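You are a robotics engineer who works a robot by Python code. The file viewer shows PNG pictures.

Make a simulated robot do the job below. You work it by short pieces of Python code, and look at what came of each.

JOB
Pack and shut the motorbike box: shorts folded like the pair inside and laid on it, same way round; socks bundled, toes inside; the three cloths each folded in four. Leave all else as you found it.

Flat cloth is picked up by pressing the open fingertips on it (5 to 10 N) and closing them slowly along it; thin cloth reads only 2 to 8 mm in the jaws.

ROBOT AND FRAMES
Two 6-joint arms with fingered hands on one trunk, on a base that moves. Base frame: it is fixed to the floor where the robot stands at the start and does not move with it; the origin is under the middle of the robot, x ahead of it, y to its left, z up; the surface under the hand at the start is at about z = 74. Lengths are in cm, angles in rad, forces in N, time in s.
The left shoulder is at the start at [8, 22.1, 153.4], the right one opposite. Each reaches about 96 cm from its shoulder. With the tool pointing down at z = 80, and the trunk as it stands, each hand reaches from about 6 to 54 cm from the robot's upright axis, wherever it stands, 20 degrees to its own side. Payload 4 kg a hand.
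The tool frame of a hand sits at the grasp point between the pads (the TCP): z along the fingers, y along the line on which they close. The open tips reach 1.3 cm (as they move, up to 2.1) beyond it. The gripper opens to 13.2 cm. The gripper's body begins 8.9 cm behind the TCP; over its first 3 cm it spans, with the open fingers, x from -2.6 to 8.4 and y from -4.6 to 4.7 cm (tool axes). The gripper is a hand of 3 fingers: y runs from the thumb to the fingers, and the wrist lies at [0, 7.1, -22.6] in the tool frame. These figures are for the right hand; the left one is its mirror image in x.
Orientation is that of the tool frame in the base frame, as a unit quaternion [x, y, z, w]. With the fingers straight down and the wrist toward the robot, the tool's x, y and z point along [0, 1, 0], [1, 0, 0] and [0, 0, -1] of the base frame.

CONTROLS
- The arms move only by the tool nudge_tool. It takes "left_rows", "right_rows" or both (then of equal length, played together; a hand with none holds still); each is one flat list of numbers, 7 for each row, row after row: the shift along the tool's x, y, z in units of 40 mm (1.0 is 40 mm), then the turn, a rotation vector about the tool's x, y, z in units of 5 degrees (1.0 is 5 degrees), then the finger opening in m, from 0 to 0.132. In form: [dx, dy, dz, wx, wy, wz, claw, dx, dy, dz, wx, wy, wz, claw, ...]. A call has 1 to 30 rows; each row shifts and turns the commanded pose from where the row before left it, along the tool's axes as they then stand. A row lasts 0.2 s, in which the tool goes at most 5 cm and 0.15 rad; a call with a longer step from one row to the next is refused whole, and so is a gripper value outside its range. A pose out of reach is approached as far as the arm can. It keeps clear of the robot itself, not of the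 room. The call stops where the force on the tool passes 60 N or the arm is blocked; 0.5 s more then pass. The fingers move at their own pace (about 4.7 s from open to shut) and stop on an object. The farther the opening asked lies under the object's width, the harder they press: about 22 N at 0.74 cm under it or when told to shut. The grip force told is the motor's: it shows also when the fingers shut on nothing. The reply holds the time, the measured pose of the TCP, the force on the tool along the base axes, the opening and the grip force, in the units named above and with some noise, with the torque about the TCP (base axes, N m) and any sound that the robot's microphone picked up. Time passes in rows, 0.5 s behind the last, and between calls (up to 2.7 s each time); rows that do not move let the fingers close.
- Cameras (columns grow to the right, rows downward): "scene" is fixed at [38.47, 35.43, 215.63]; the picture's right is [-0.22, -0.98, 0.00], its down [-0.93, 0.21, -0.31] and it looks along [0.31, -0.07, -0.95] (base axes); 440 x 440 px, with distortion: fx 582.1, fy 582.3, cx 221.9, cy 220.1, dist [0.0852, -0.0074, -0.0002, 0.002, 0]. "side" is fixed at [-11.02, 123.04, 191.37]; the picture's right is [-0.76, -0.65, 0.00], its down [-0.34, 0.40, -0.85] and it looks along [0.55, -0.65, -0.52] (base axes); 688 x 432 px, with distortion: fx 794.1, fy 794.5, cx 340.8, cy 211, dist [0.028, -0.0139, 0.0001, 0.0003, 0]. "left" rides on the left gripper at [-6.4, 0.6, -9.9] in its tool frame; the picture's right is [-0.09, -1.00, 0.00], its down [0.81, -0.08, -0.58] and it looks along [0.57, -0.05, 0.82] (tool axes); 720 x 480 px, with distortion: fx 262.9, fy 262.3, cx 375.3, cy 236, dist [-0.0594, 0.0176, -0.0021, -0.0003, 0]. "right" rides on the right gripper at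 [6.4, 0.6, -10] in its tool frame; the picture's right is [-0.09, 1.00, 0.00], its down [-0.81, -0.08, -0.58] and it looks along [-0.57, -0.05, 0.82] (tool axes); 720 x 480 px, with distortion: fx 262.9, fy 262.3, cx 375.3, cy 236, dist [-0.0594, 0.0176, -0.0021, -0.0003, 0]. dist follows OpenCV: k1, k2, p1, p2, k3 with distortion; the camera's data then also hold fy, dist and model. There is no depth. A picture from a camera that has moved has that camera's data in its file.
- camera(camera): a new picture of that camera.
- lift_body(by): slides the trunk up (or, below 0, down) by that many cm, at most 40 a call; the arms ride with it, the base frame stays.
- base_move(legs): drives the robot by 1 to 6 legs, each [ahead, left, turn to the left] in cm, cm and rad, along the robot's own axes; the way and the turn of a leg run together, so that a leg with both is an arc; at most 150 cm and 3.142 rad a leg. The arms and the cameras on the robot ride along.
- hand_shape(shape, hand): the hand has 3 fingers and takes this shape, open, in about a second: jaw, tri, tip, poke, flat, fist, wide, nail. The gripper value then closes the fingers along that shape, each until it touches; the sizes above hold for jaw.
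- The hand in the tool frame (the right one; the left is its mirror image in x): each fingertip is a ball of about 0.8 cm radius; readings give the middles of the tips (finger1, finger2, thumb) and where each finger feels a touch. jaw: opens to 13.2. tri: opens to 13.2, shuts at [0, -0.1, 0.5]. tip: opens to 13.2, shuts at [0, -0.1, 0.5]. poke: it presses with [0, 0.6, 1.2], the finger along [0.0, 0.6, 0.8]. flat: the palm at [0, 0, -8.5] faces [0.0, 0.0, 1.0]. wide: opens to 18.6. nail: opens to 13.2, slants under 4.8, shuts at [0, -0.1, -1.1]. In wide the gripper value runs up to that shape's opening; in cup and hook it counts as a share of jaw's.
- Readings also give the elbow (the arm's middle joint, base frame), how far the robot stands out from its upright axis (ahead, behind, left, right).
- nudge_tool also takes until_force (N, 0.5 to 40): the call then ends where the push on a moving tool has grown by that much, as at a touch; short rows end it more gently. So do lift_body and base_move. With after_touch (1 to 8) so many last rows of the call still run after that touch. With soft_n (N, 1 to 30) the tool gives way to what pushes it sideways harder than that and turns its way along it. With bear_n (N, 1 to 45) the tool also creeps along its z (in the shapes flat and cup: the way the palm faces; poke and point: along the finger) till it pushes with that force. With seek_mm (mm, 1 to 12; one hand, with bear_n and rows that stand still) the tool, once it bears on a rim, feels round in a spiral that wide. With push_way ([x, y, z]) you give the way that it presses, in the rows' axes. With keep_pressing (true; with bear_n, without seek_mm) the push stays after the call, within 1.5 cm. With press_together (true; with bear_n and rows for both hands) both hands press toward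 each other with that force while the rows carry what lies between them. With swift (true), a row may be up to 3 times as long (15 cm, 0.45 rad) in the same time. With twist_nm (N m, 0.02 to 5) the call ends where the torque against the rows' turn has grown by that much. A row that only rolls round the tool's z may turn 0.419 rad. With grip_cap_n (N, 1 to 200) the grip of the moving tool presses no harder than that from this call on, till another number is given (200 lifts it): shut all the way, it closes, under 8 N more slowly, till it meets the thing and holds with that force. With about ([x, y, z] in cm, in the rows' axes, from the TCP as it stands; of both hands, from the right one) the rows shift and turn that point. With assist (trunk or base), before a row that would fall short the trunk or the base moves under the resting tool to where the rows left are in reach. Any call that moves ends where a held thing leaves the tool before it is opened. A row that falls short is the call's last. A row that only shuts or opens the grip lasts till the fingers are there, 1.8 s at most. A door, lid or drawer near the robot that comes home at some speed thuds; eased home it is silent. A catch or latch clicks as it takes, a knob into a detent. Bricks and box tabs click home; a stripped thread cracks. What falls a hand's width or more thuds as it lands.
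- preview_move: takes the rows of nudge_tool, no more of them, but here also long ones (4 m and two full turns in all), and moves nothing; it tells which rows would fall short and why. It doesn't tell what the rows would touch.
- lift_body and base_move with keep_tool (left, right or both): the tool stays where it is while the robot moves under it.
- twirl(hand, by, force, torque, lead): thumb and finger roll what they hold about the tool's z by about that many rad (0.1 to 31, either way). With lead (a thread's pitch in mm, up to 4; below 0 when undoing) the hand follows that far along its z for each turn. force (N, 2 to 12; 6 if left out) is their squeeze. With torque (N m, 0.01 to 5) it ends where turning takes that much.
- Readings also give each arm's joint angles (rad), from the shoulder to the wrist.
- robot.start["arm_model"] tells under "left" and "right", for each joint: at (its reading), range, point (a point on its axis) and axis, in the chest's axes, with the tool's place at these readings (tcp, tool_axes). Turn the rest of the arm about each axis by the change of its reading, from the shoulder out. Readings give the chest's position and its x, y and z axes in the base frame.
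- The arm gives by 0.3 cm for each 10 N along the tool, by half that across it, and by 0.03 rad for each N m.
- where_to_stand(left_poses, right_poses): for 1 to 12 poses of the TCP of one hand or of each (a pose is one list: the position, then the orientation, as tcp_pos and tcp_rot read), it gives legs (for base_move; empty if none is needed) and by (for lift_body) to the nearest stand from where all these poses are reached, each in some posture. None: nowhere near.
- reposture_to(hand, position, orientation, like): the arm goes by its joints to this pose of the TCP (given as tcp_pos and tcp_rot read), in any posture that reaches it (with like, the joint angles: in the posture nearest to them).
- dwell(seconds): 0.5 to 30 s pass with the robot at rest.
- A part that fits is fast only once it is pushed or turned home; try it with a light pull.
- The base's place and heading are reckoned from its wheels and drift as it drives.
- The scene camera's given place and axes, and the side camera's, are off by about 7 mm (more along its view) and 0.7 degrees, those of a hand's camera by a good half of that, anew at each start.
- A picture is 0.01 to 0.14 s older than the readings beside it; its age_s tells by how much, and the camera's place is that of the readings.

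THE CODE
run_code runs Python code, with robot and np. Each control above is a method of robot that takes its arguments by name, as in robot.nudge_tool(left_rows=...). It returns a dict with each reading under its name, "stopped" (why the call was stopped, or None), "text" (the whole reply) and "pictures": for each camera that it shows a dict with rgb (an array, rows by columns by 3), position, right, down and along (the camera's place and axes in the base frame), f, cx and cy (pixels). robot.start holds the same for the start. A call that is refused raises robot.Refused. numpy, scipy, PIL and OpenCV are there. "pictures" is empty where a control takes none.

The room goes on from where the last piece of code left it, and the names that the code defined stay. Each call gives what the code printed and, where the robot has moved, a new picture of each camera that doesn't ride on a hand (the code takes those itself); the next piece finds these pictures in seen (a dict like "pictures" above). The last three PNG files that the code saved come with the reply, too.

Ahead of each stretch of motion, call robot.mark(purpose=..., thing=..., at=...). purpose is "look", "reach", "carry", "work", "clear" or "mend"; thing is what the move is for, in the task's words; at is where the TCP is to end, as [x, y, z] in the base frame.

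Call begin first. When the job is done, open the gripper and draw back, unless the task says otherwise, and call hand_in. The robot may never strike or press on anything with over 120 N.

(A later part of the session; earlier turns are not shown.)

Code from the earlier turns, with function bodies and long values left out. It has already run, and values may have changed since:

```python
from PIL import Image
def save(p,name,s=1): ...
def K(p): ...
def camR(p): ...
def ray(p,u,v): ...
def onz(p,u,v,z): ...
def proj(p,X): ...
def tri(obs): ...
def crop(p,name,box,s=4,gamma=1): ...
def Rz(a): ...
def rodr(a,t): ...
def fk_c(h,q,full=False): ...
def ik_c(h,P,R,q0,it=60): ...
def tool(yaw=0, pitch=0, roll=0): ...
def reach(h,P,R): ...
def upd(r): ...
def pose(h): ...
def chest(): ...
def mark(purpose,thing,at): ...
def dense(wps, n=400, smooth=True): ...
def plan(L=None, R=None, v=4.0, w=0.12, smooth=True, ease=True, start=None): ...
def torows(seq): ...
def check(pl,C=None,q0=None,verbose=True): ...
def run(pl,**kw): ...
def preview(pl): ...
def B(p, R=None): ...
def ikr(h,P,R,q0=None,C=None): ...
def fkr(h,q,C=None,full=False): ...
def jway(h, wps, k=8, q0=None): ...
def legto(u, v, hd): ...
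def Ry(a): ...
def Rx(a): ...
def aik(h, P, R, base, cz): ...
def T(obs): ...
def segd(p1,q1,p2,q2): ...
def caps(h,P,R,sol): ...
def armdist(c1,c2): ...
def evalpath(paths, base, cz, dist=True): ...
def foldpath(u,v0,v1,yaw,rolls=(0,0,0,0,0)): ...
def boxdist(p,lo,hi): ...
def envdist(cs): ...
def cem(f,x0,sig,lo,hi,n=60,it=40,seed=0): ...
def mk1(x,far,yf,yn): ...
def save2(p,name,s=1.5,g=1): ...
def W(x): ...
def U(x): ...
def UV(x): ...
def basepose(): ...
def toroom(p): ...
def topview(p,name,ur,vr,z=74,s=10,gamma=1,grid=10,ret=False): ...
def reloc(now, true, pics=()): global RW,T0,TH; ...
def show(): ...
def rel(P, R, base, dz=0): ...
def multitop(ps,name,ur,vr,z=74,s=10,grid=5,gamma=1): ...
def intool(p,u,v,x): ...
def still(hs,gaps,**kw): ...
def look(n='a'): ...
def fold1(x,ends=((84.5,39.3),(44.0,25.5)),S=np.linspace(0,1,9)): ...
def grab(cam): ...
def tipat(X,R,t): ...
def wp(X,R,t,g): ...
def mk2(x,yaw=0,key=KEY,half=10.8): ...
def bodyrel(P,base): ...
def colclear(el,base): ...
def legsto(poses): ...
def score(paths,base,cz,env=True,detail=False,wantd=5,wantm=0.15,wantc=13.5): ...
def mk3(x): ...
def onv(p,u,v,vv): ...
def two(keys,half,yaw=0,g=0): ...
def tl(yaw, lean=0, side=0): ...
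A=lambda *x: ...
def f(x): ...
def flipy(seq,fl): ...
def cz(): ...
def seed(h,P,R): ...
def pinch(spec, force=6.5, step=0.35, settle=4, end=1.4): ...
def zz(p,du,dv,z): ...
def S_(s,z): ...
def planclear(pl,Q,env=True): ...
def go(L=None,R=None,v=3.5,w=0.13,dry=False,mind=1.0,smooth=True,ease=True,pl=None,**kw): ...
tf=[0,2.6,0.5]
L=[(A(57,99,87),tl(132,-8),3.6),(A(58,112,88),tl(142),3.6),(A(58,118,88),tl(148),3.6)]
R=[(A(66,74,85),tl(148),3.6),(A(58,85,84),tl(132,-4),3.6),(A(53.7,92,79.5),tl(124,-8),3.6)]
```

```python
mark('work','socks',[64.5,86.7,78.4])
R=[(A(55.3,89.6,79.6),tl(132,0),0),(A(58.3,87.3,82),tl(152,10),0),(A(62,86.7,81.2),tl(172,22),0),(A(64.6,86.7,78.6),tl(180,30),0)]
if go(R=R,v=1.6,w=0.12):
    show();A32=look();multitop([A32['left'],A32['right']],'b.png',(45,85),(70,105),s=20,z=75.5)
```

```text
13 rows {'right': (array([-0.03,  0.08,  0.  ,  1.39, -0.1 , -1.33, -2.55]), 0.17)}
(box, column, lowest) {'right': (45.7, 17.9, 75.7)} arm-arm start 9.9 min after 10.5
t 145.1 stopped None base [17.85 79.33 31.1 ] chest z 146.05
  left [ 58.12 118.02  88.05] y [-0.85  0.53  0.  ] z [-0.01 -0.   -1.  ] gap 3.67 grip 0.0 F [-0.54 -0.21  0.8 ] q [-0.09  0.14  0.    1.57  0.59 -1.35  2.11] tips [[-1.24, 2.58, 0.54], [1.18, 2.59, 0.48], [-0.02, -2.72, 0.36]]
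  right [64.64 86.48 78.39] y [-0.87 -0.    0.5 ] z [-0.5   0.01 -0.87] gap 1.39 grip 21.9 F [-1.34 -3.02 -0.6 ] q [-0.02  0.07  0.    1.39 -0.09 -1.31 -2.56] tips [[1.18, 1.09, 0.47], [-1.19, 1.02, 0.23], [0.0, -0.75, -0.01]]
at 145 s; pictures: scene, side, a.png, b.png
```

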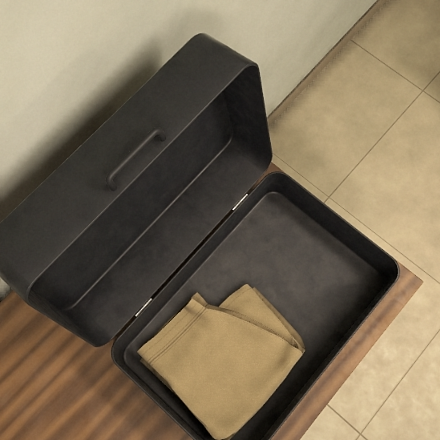

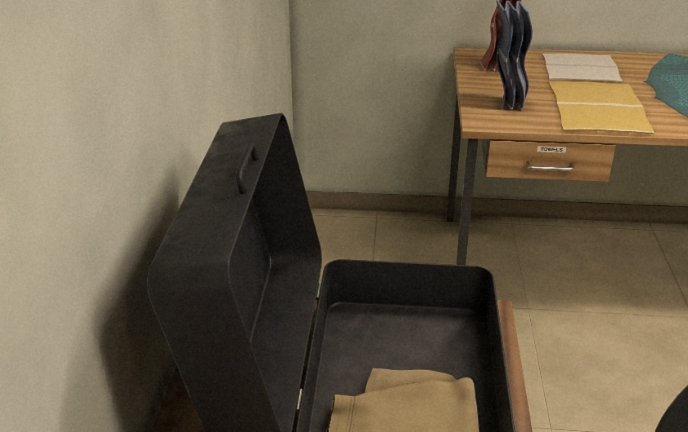

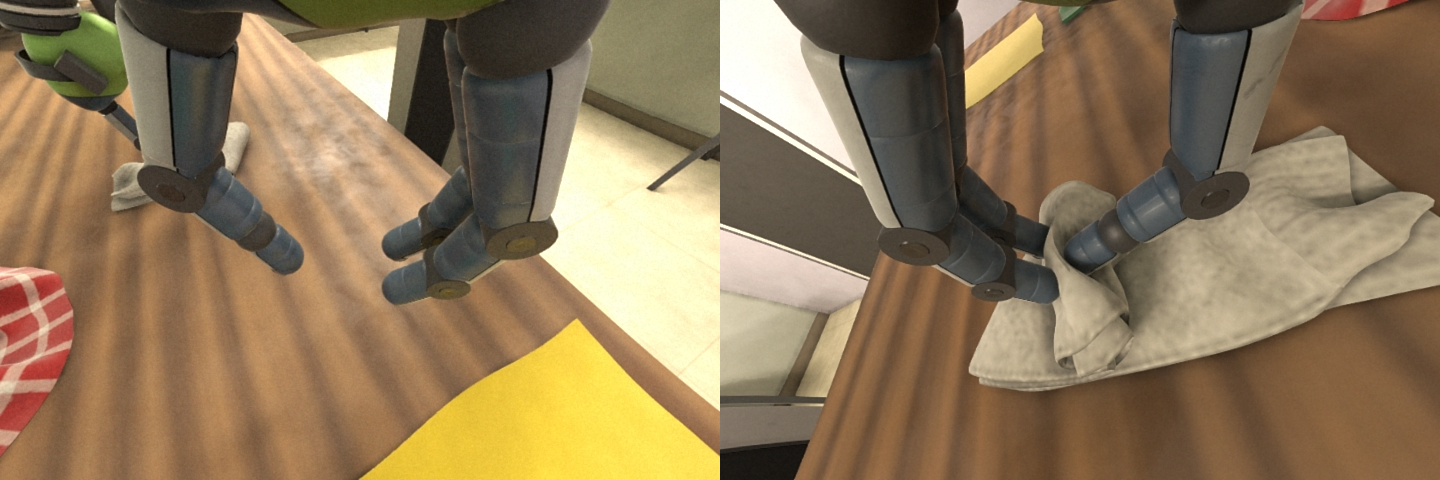

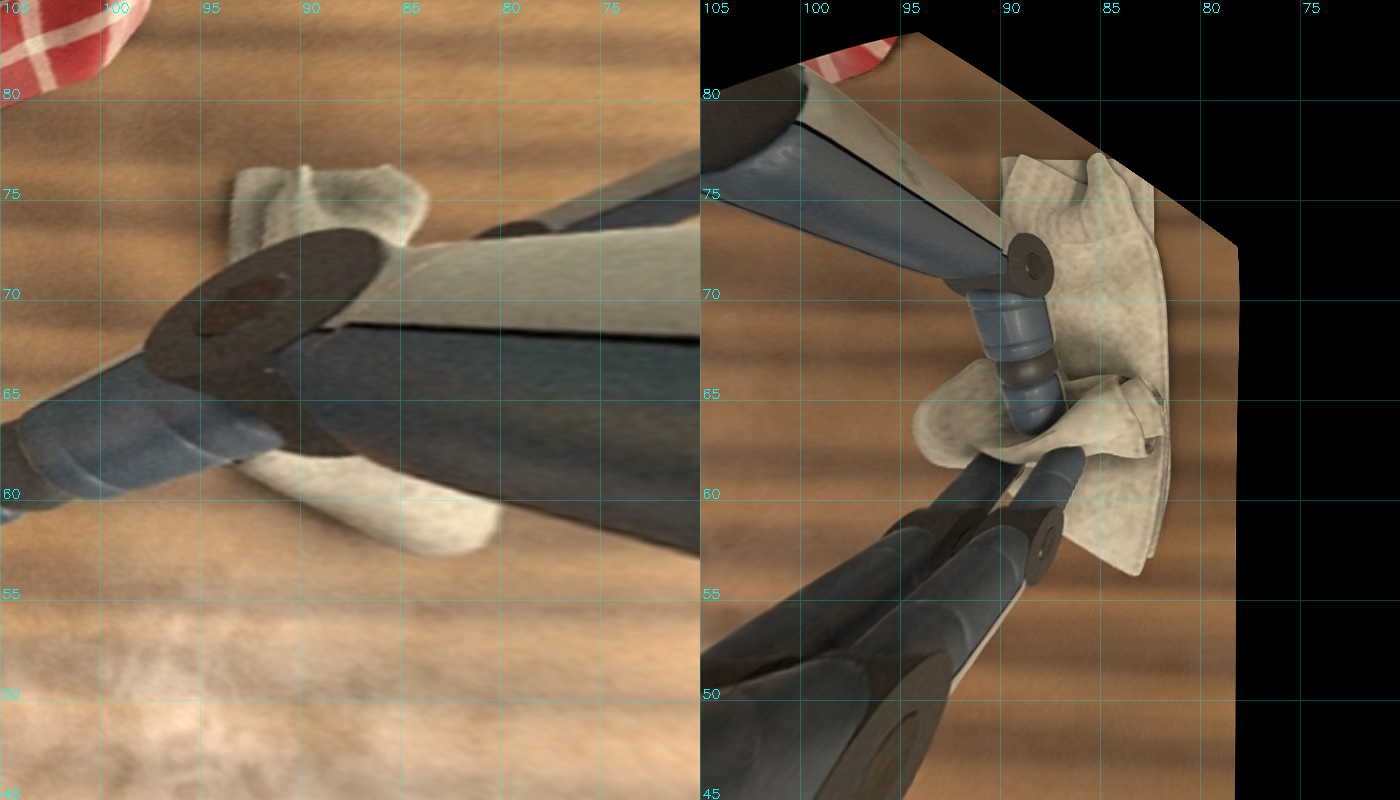

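```python
p,Rr=pose('right');f0=p+Rr@A(0,1.1,0.4)
R=[(p,Rr,0)]
for s in np.linspace(0.2,1,6):
    g=1.4+2.4*s;Rn=tl(180,30-24*s);R.append(wp(f0+[0.3*s,0,-0.9*s],Rn,[0,g/2+.75,.5],g))
pl={'right':R}
nx=plan(R=[wp(A(66,86.5,77.2),tl(180,-8),[0,2.65,.5],3.8),wp(A(68,86.5,77.3),tl(180,-12),[0,2.65,.5],3.8),wp(A(67,86.5,83),tl(180,-8),[0,2.65,.5],3.8)],v=1.5,w=0.1,start={'right':R[-1][:2]})
pl['right']+=nx['right'][1:]
print(f0)
if go(pl=pl):
    show();A33=look();multitop([A33['left'],A33['right']],'b.png',(45,85),(70,105),s=20,z=76)
```

```text
[63.49 86.48 78.59]
15 rows {'right': (array([-0.2 , -0.16,  0.  ,  1.75, -0.64, -1.01, -2.22]), 0.12)}
(box, column, lowest) {'right': (46.5, 18.3, 77.9)} arm-arm start 23.0 min after 20.7
t 148.6 stopped None base [17.85 79.33 31.1 ] chest z 146.05
  left [ 58.14 118.04  88.04] y [-0.85  0.53  0.  ] z [-0.01 -0.   -1.  ] gap 3.67 grip 0.0 F [-0.75  0.33  0.7 ] q [-0.09  0.15  0.    1.57  0.59 -1.35  2.11] tips [[-1.24, 2.58, 0.54], [1.18, 2.59, 0.48], [-0.02, -2.72, 0.36]]
  right [69.55 86.58 83.83] y [-0.99  0.   -0.14] z [ 0.14 -0.   -0.99] gap 3.77 grip 0.1 F [ 0.13  0.66 -0.1 ] q [-0.2  -0.16  0.    1.75 -0.64 -1.   -2.21] tips [[1.23, 2.7, 0.59], [-1.18, 2.7, 0.4], [0.06, -2.89, 0.48]]
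at 149 s; pictures: scene, side, a.png, b.png
```

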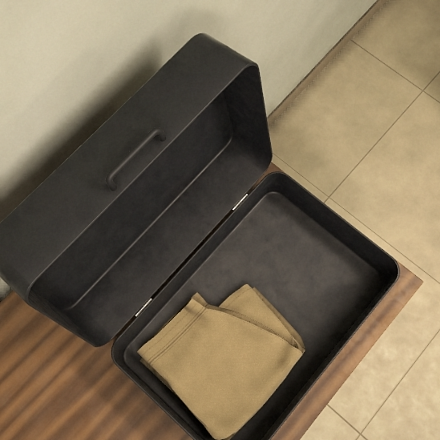

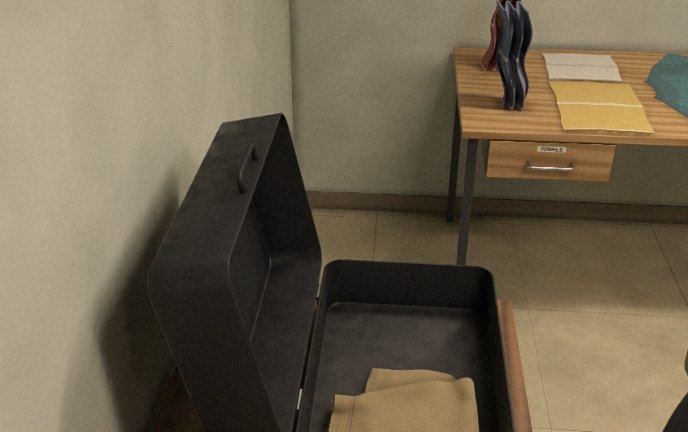

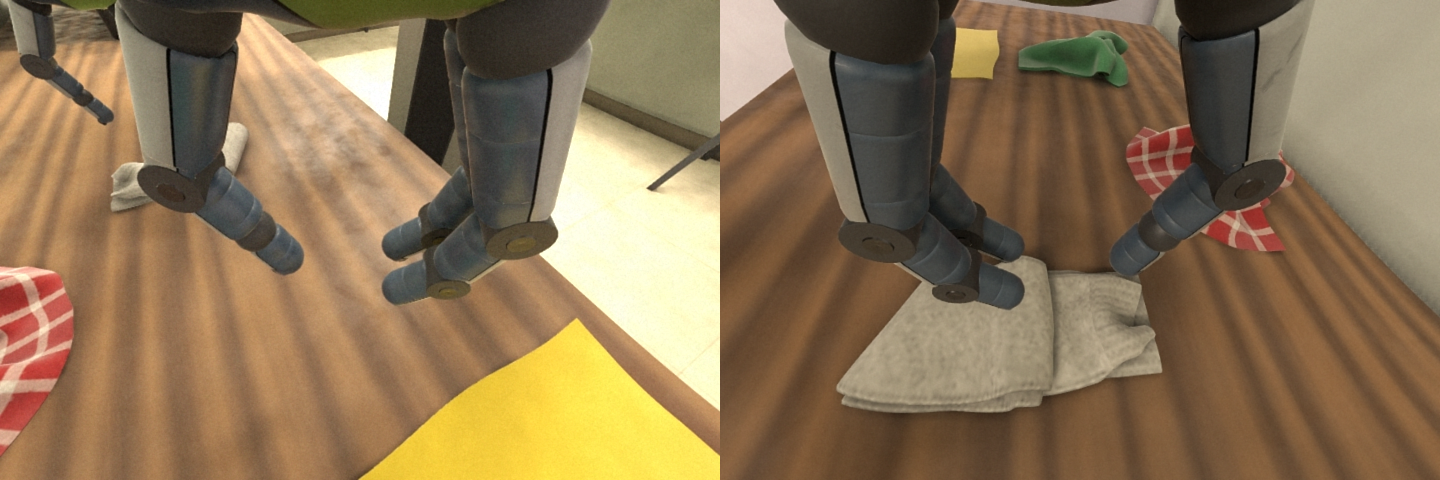

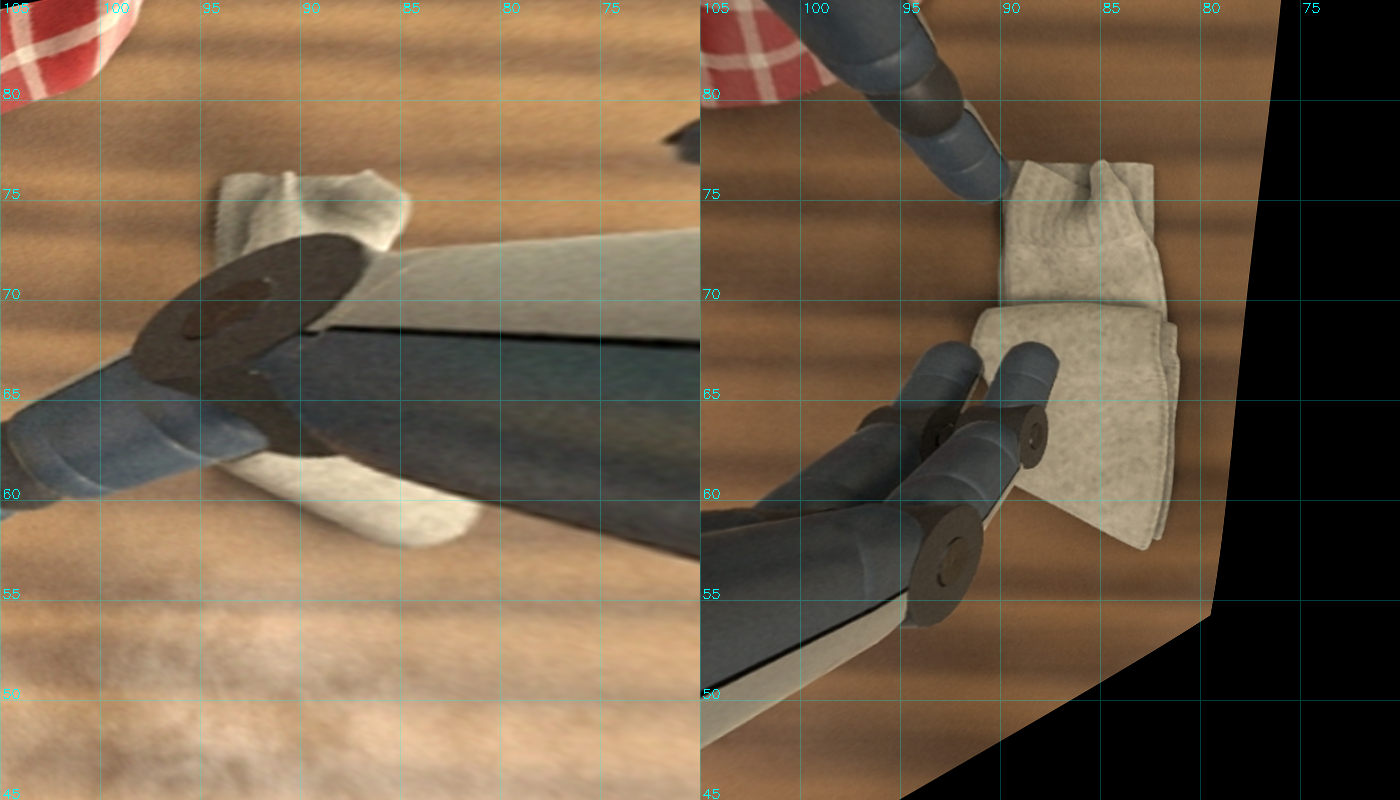

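```python
mark('reach','socks',[61.6,86.7,76.2])
if go(R=[(A(63.5,86.5,82),tl(170,-11),4.4),(A(61.6,86.8,78.8),tl(165,-12),4.4),(A(61.5,86.8,76.5),tl(165,-12),4.4)],v=2.2):
    A34=look('b');show()
    mark('work','socks',[62.4,86.5,76])
    pinch({'right':(4.4,-0.9)},force=6,end=1.9);show();A35=look()
```

```text
7 rows {'right': (array([-0.51, -0.2 ,  0.  ,  1.55, -0.94, -1.23, -1.55]), 0.14)}
(box, column, lowest) {'right': (44.4, 17.1, 76.5)} arm-arm start 21.4 min after 17.9
t 150.4 stopped None base [17.85 79.33 31.1 ] chest z 146.05
  left [ 58.13 118.05  88.04] y [-0.85  0.53  0.  ] z [-0.01 -0.   -1.  ] gap 3.67 grip 0.1 F [-0.53  0.29  0.8 ] q [-0.09  0.15  0.    1.57  0.59 -1.35  2.11] tips [[-1.24, 2.58, 0.54], [1.18, 2.59, 0.48], [-0.02, -2.72, 0.36]]
  right [61.51 86.76 76.5 ] y [-0.95  0.25 -0.21] z [ 0.2  -0.06 -0.98] gap 4.27 grip 0.0 F [-0.26  0.97  1.2 ] q [-0.5  -0.2   0.    1.54 -0.94 -1.22 -1.55] tips [[1.24, 3.0, 0.59], [-1.22, 3.03, 0.63], [-0.05, -3.11, 0.46]]
t 154.1 stopped None base [17.85 79.33 31.1 ] chest z 146.05
  left [ 58.13 118.04  88.04] y [-0.85  0.53  0.  ] z [-0.01 -0.   -1.  ] gap 3.67 grip 0.1 F [-0.66  0.13  0.7 ] q [-0.09  0.15  0.    1.57  0.59 -1.35  2.11] tips [[-1.24, 2.58, 0.54], [1.18, 2.59, 0.48], [-0.02, -2.72, 0.36]]
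  right [62.58 86.48 75.79] y [-0.95  0.25 -0.21] z [ 0.2  -0.05 -0.98] gap 1.73 grip 22.3 F [ 0.52 -0.15  6.2 ] q [-0.46 -0.18  0.    1.5  -0.95 -1.18 -1.56] tips [[1.19, 1.11, 0.31], [-1.23, 0.98, 0.33], [-0.06, -1.2, 0.16]]
at 154 s; pictures: scene, side, b.png, a.png
```

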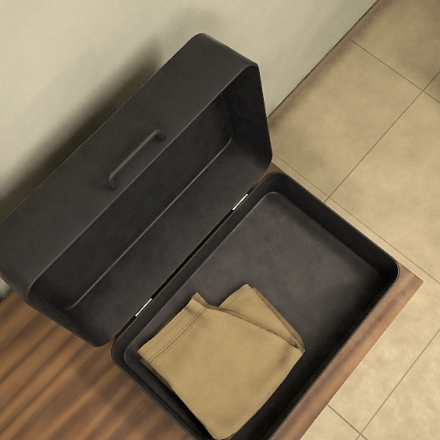

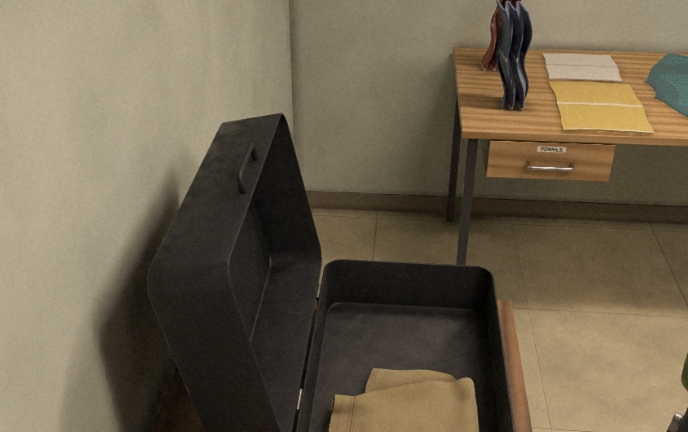

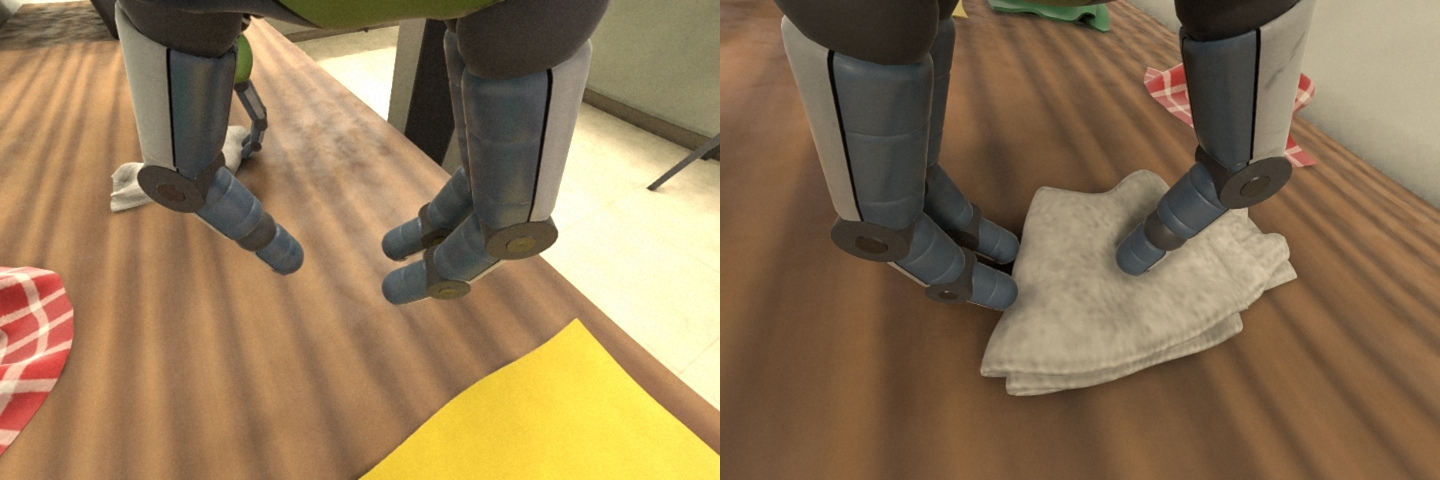

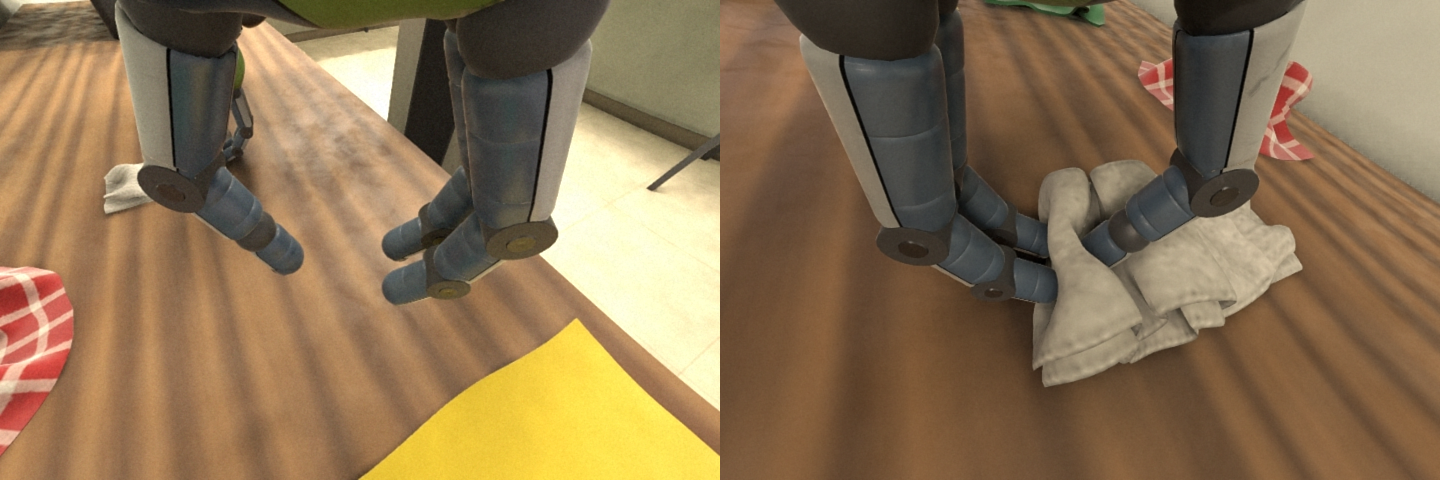

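```python
mark('work','socks',[75.5,86.3,78.9])
R=[(A(64.5,86.4,80),tl(168,-3),0),(A(68.8,86.3,82.3),tl(176,8),0),(A(73,86.3,81.5),tl(184,20),0),(A(75.6,86.3,79),tl(187,28),0)]
if go(R=R,v=1.7,w=0.12):
    show();A36=look();multitop([A36['left'],A36['right']],'b.png',(55,90),(70,105),s=20,z=76)
```

```text
12 rows {'right': (array([ 0.08,  0.35,  0.  ,  1.05, -0.08, -1.2 , -2.78]), 0.15)}
(box, column, lowest) {'right': (45.5, 17.9, 75.8)} arm-arm start 18.7 min after 18.7
t 157.3 stopped None base [17.85 79.33 31.1 ] chest z 146.05
  left [ 58.14 118.02  88.05] y [-0.85  0.53  0.  ] z [-0.01 -0.   -1.  ] gap 3.67 grip 0.0 F [-0.58  0.07  0.6 ] q [-0.09  0.14  0.    1.57  0.59 -1.35  2.11] tips [[-1.24, 2.58, 0.54], [1.18, 2.59, 0.48], [-0.02, -2.72, 0.36]]
  right [75.54 86.28 78.71] y [-0.87 -0.11  0.48] z [-0.47 -0.06 -0.88] gap 1.44 grip 22.1 F [-0.89 -2.6  -0.2 ] q [ 0.08  0.35  0.    1.04 -0.07 -1.19 -2.78] tips [[1.21, 1.11, 0.4], [-1.22, 1.05, 0.36], [0.04, -1.02, 0.09]]
at 157 s; pictures: scene, side, a.png, b.png
```

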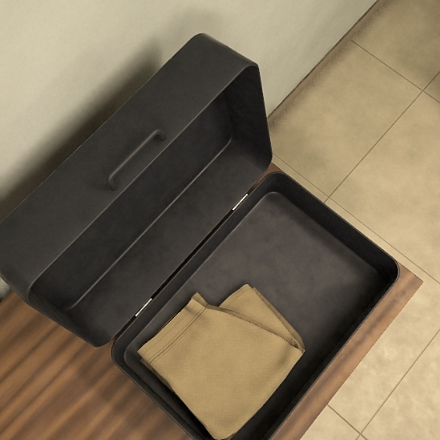

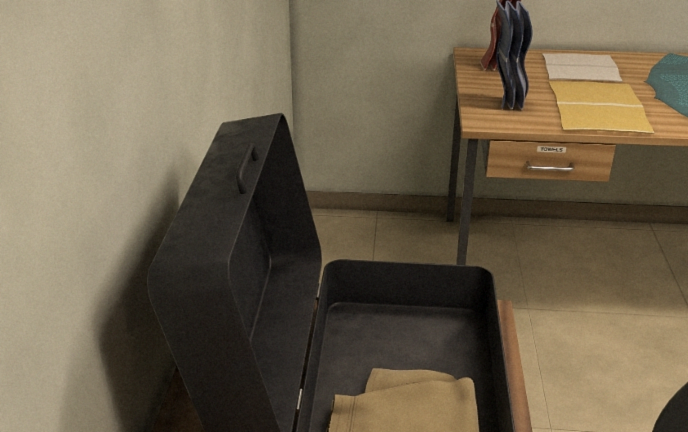

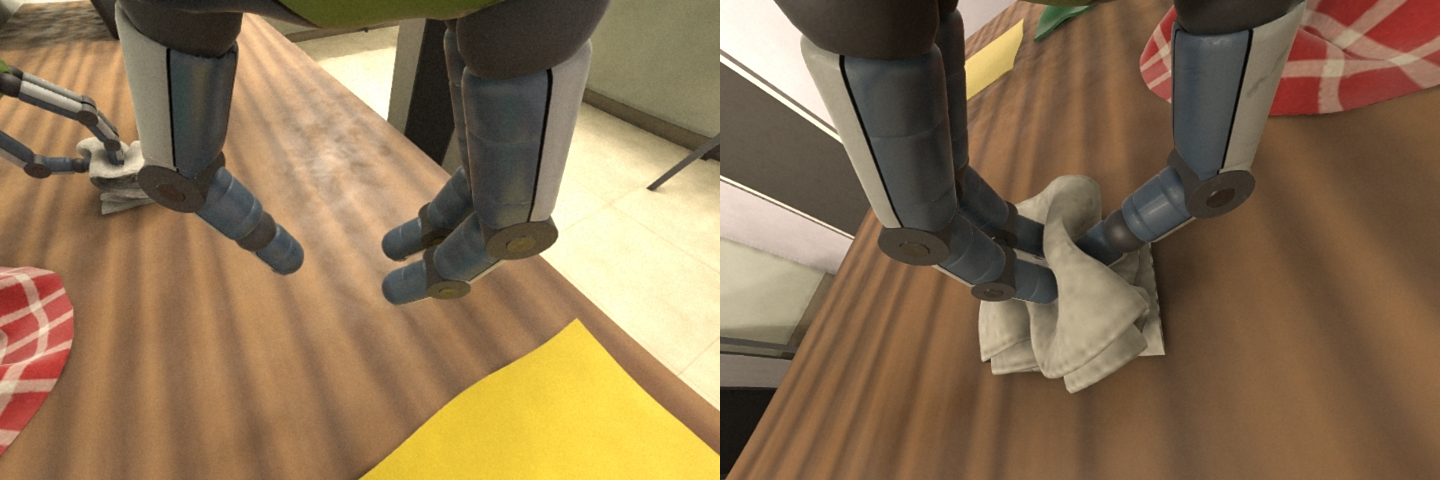

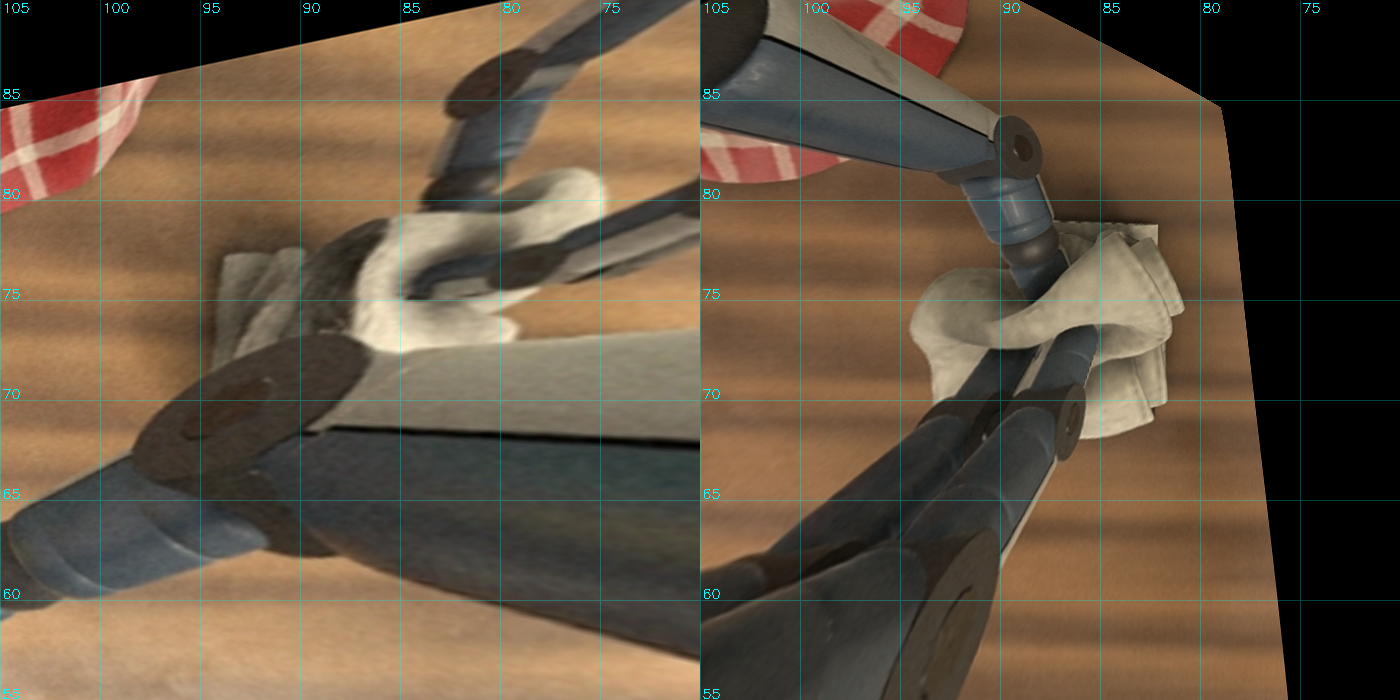

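```python
p,Rr=pose('right');f0=p+Rr@A(0,1.1,0.4)
R=[(p,Rr,0)]
for s in np.linspace(0.2,1,6):
    g=1.4+2.4*s;Rn=tl(187-4*s,28-22*s);R.append(wp(f0+[0.3*s,0,-0.7*s],Rn,[0,g/2+.75,.5],g))
pl={'right':R}
nx=plan(R=[wp(A(76.5,86.3,77.9),tl(182,-6),[0,2.65,.5],3.8),wp(A(78,86.3,77.9),tl(181,-9),[0,2.65,.5],3.8),(A(78.5,86.3,83.5),tl(180,-4),5),(A(74.5,86.3,83),tl(180,0),12.5)],v=1.6,w=0.1,start={'right':R[-1][:2]})
pl['right']+=nx['right'][1:]
if go(pl=pl):
    show();A37=look();multitop([A37['left'],A37['right']],'b.png',(55,90),(70,105),s=20,z=76)
```

```text
16 rows {'right': (array([-0.06,  0.  ,  0.  ,  1.6 , -0.43, -1.04, -2.43]), 0.1)}
(box, column, lowest) {'right': (49.6, 23.5, 78.4)} arm-arm start 27.0 min after 23.0
t 161.0 stopped None base [17.85 79.33 31.1 ] chest z 146.05
  left [ 58.16 118.04  88.04] y [-0.85  0.53  0.  ] z [-0.01 -0.   -1.  ] gap 3.67 grip 0.0 F [-1.    0.02  0.6 ] q [-0.09  0.14  0.    1.57  0.59 -1.35  2.11] tips [[-1.24, 2.58, 0.54], [1.18, 2.59, 0.48], [-0.02, -2.72, 0.36]]
  right [74.48 86.3  82.99] y [-1.   -0.   -0.01] z [ 0.01 -0.   -1.  ] gap 12.14 grip 0.2 F [-0.21 -0.6  -0.3 ] q [-0.06 -0.    0.    1.6  -0.44 -1.02 -2.42] tips [[1.19, 6.83, 0.56], [-1.22, 6.93, 0.49], [0.01, -6.92, 0.52]]
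at 161 s; pictures: scene, side, a.png, b.png
```

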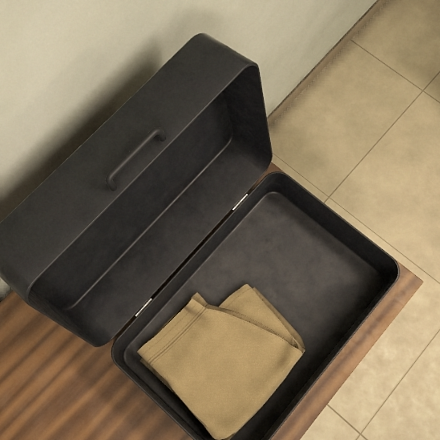

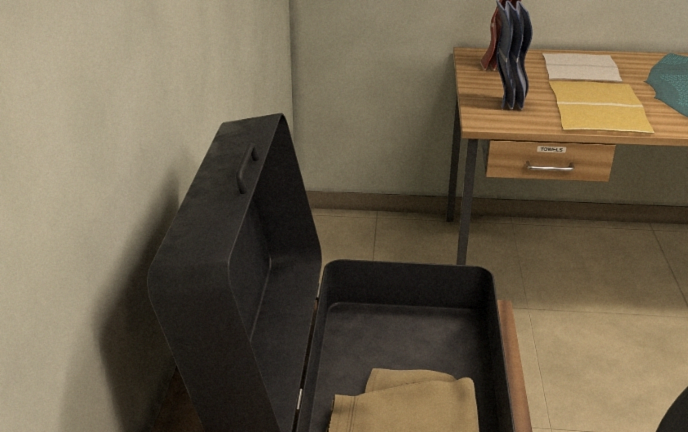

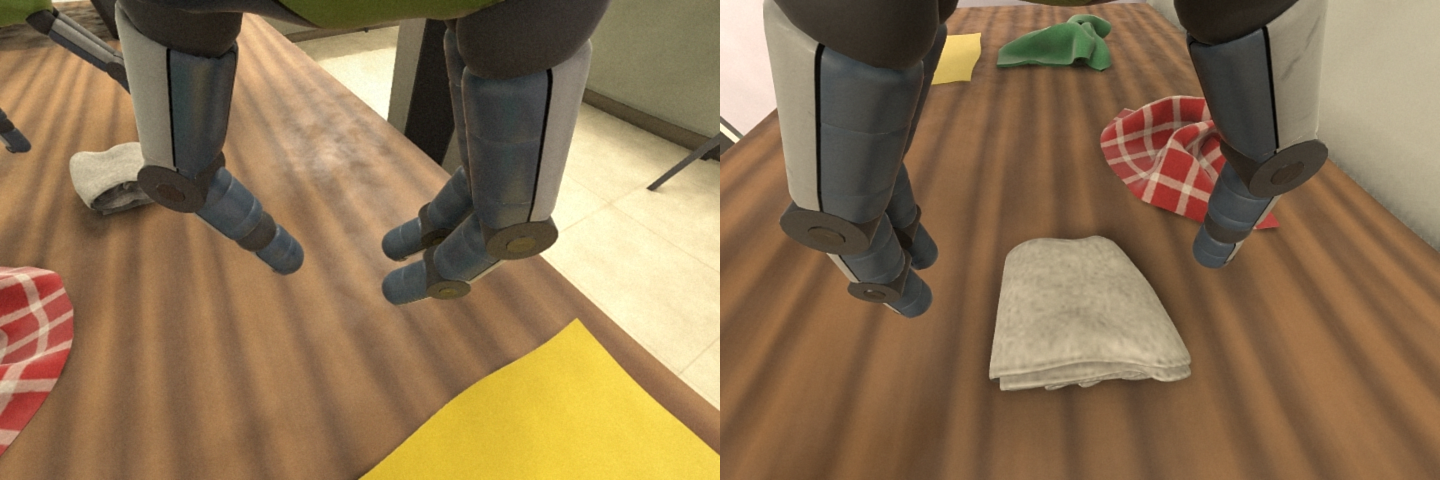

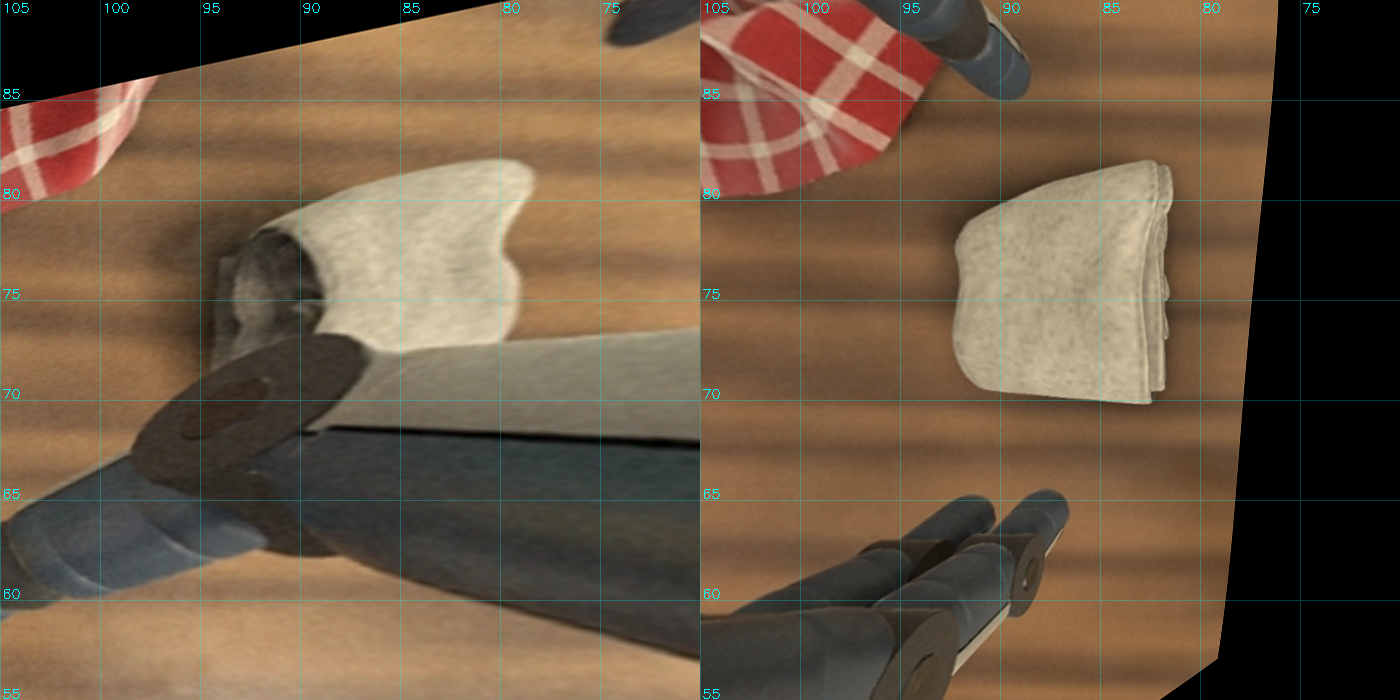

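```python
mark('reach','socks',[75.5,86.3,75.7])
if go(R=[(A(75.5,86.3,75.65),tl(182),12.6)],v=2.5):
    show()
    still(['right'],[9.5,7],grip_cap_n=8);show();A38=look()
```

```text
4 rows {'right': (array([-0.04,  0.06,  0.  ,  1.31, -0.48, -0.81, -2.37]), 0.1)}
(box, column, lowest) {'right': (49.6, 23.4, 75.6)} arm-arm start 22.9 min after 22.6
t 162.3 stopped None base [17.85 79.33 31.1 ] chest z 146.05
  left [ 58.15 118.03  88.04] y [-0.85  0.53  0.  ] z [-0.01 -0.   -1.  ] gap 3.67 grip 0.0 F [-1.14  0.    0.6 ] q [-0.09  0.14  0.    1.57  0.59 -1.35  2.11] tips [[-1.24, 2.58, 0.54], [1.18, 2.59, 0.48], [-0.02, -2.72, 0.36]]
  right [75.53 86.31 75.67] y [-1.   -0.03  0.01] z [-0.01  0.   -1.  ] gap 12.58 grip 0.0 F [-0.38  0.17  0.5 ] q [-0.03  0.07  0.    1.31 -0.47 -0.81 -2.37] tips [[1.22, 7.14, 0.63], [-1.16, 7.14, 0.46], [-0.06, -7.2, 0.39]]
t 164.1 stopped None base [17.85 79.33 31.1 ] chest z 146.05
  left [ 58.15 118.03  88.04] y [-0.85  0.53  0.  ] z [-0.01 -0.   -1.  ] gap 3.67 grip 0.1 F [-1.08  0.08  0.7 ] q [-0.09  0.14  0.    1.57  0.59 -1.35  2.11] tips [[-1.24, 2.58, 0.54], [1.18, 2.59, 0.48], [-0.02, -2.72, 0.36]]
  right [75.5  86.31 75.67] y [-1.   -0.03  0.01] z [-0.01  0.   -1.  ] gap 5.78 grip 3.5 F [-0.3   0.11  0.2 ] q [-0.03  0.07  0.    1.31 -0.47 -0.81 -2.37] tips [[1.15, 3.95, 0.54], [-1.22, 3.67, 0.49], [-0.1, -3.58, 0.33]]
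at 164 s; pictures: scene, side, a.png
```

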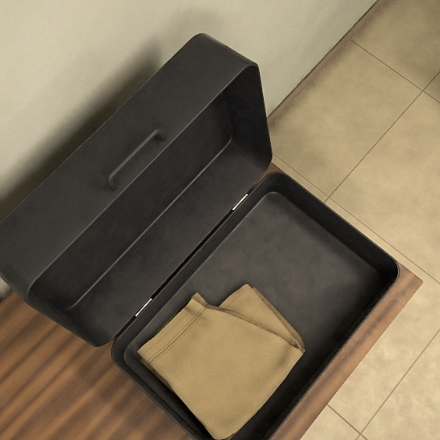

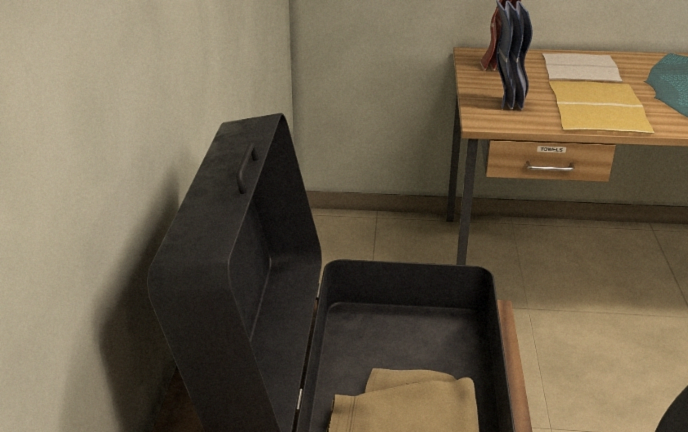

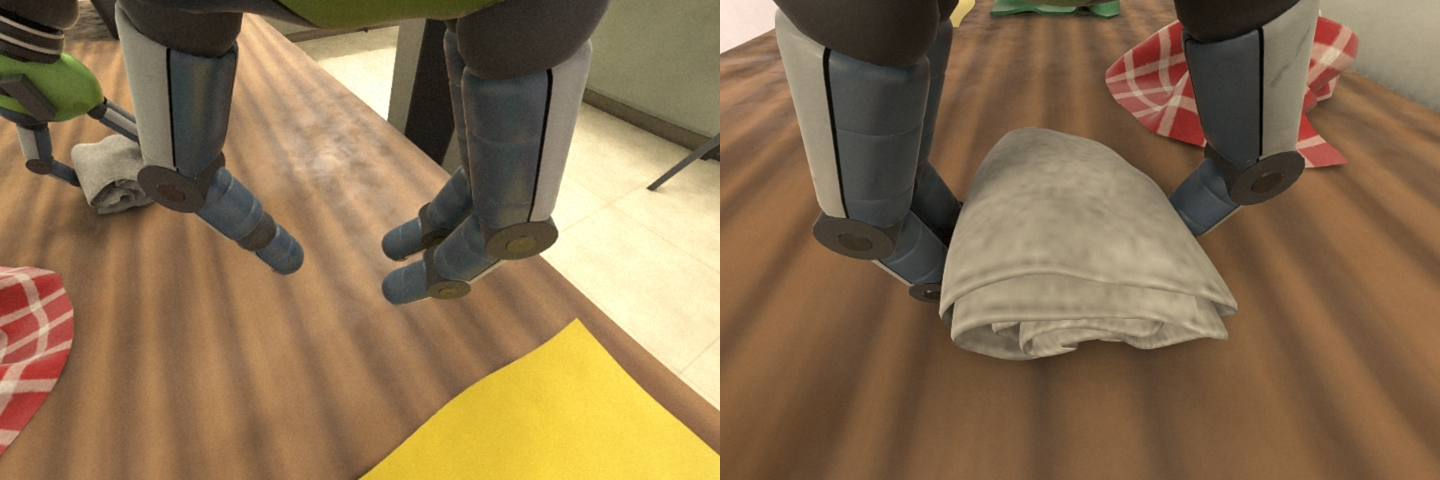

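```python
BS3=(16,10,-3)
put=(A(72,-21,76.4),tl(95))
print([x[:2] for x in aik('right',*put,BS3,cz())][:1])
mark('carry','socks',put[0])
gR=rel(A(66,-19,95),tl(105),BS3);gL=rel(A(56,32,95),tl(115),BS3)
print(gR[0],gL[0])
L=[(A(54,118,90),tl(148),3.6),(*gL,3.6)];R=[(A(75,86,82),tl(178),5.5),(*gR,5.5)]
if go(L=L,R=R,v=3):
    show();A39=look()
```

```text
[(array([-0.02,  0.36,  0.  ,  0.93, -0.73, -1.28, -1.48]), np.float64(0.6302188548396697))]
[75.51 83.35 95.  ] [ 38.63 119.98  95.  ]
10 rows {'left': (array([ 0.28, -0.22,  0.  ,  2.17,  0.69, -1.73,  1.97]), 0.08), 'right': (array([-0.05,  0.12,  0.  ,  1.82, -0.68, -1.69, -2.  ]), 0.11)}
(box, column, lowest) {'left': (85.5, 16.0, 88.0), 'right': (49.9, 24.0, 75.7)} arm-arm start 22.7 min after 22.7
t 167.0 stopped None base [17.85 79.33 31.1 ] chest z 146.05
  left [ 38.64 120.01  94.96] y [-0.86  0.52 -0.  ] z [ 0.  0. -1.] gap 3.67 grip 0.1 F [-0.22  0.04  0.4 ] q [ 0.28 -0.23  0.    2.17  0.69 -1.72  1.97] tips [[-1.24, 2.58, 0.54], [1.18, 2.59, 0.48], [-0.02, -2.72, 0.36]]
  right [75.45 83.36 94.98] y [-0.76  0.65  0.  ] z [-0.  0. -1.] gap 5.47 grip 0.0 F [-0.7  -0.09  0.  ] q [-0.05  0.11  0.    1.81 -0.67 -1.68 -2.  ] tips [[1.23, 3.6, 0.53], [-1.17, 3.55, 0.48], [-0.02, -3.58, 0.44]]
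at 167 s; pictures: scene, side, a.png
```

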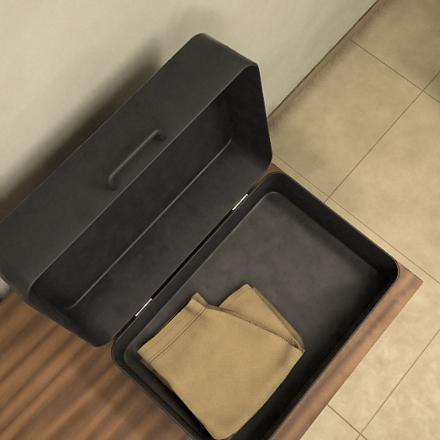

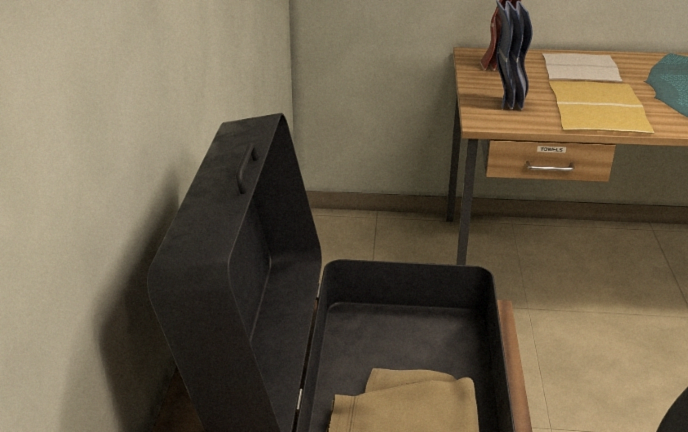

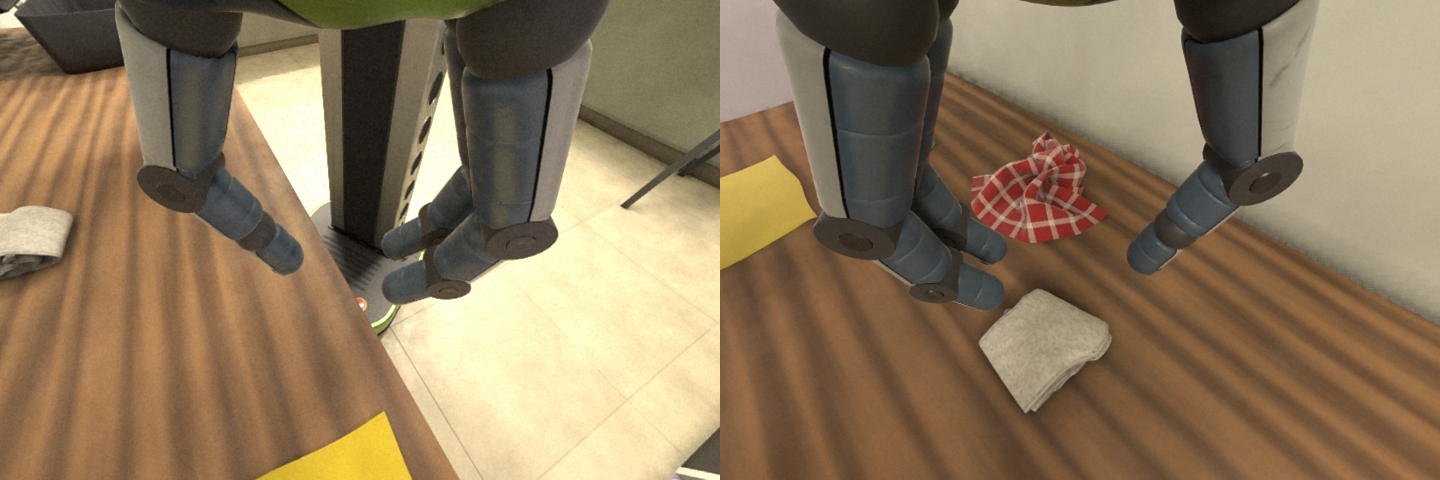

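```python
multitop([A39['left'],A39['right']],'b.png',(60,95),(70,105),s=20,z=76)
a=np.asarray(A39['right']['rgb'])[::-1,::-1]
Image.fromarray(a[270:430,230:430]).resize((1000,800),Image.LANCZOS).save('a.png')
Image.fromarray(a[110:260,230:410]).resize((1080,900),Image.LANCZOS).save('c.png')
```

```text
at 167 s; pictures: b.png, a.png, c.png
```

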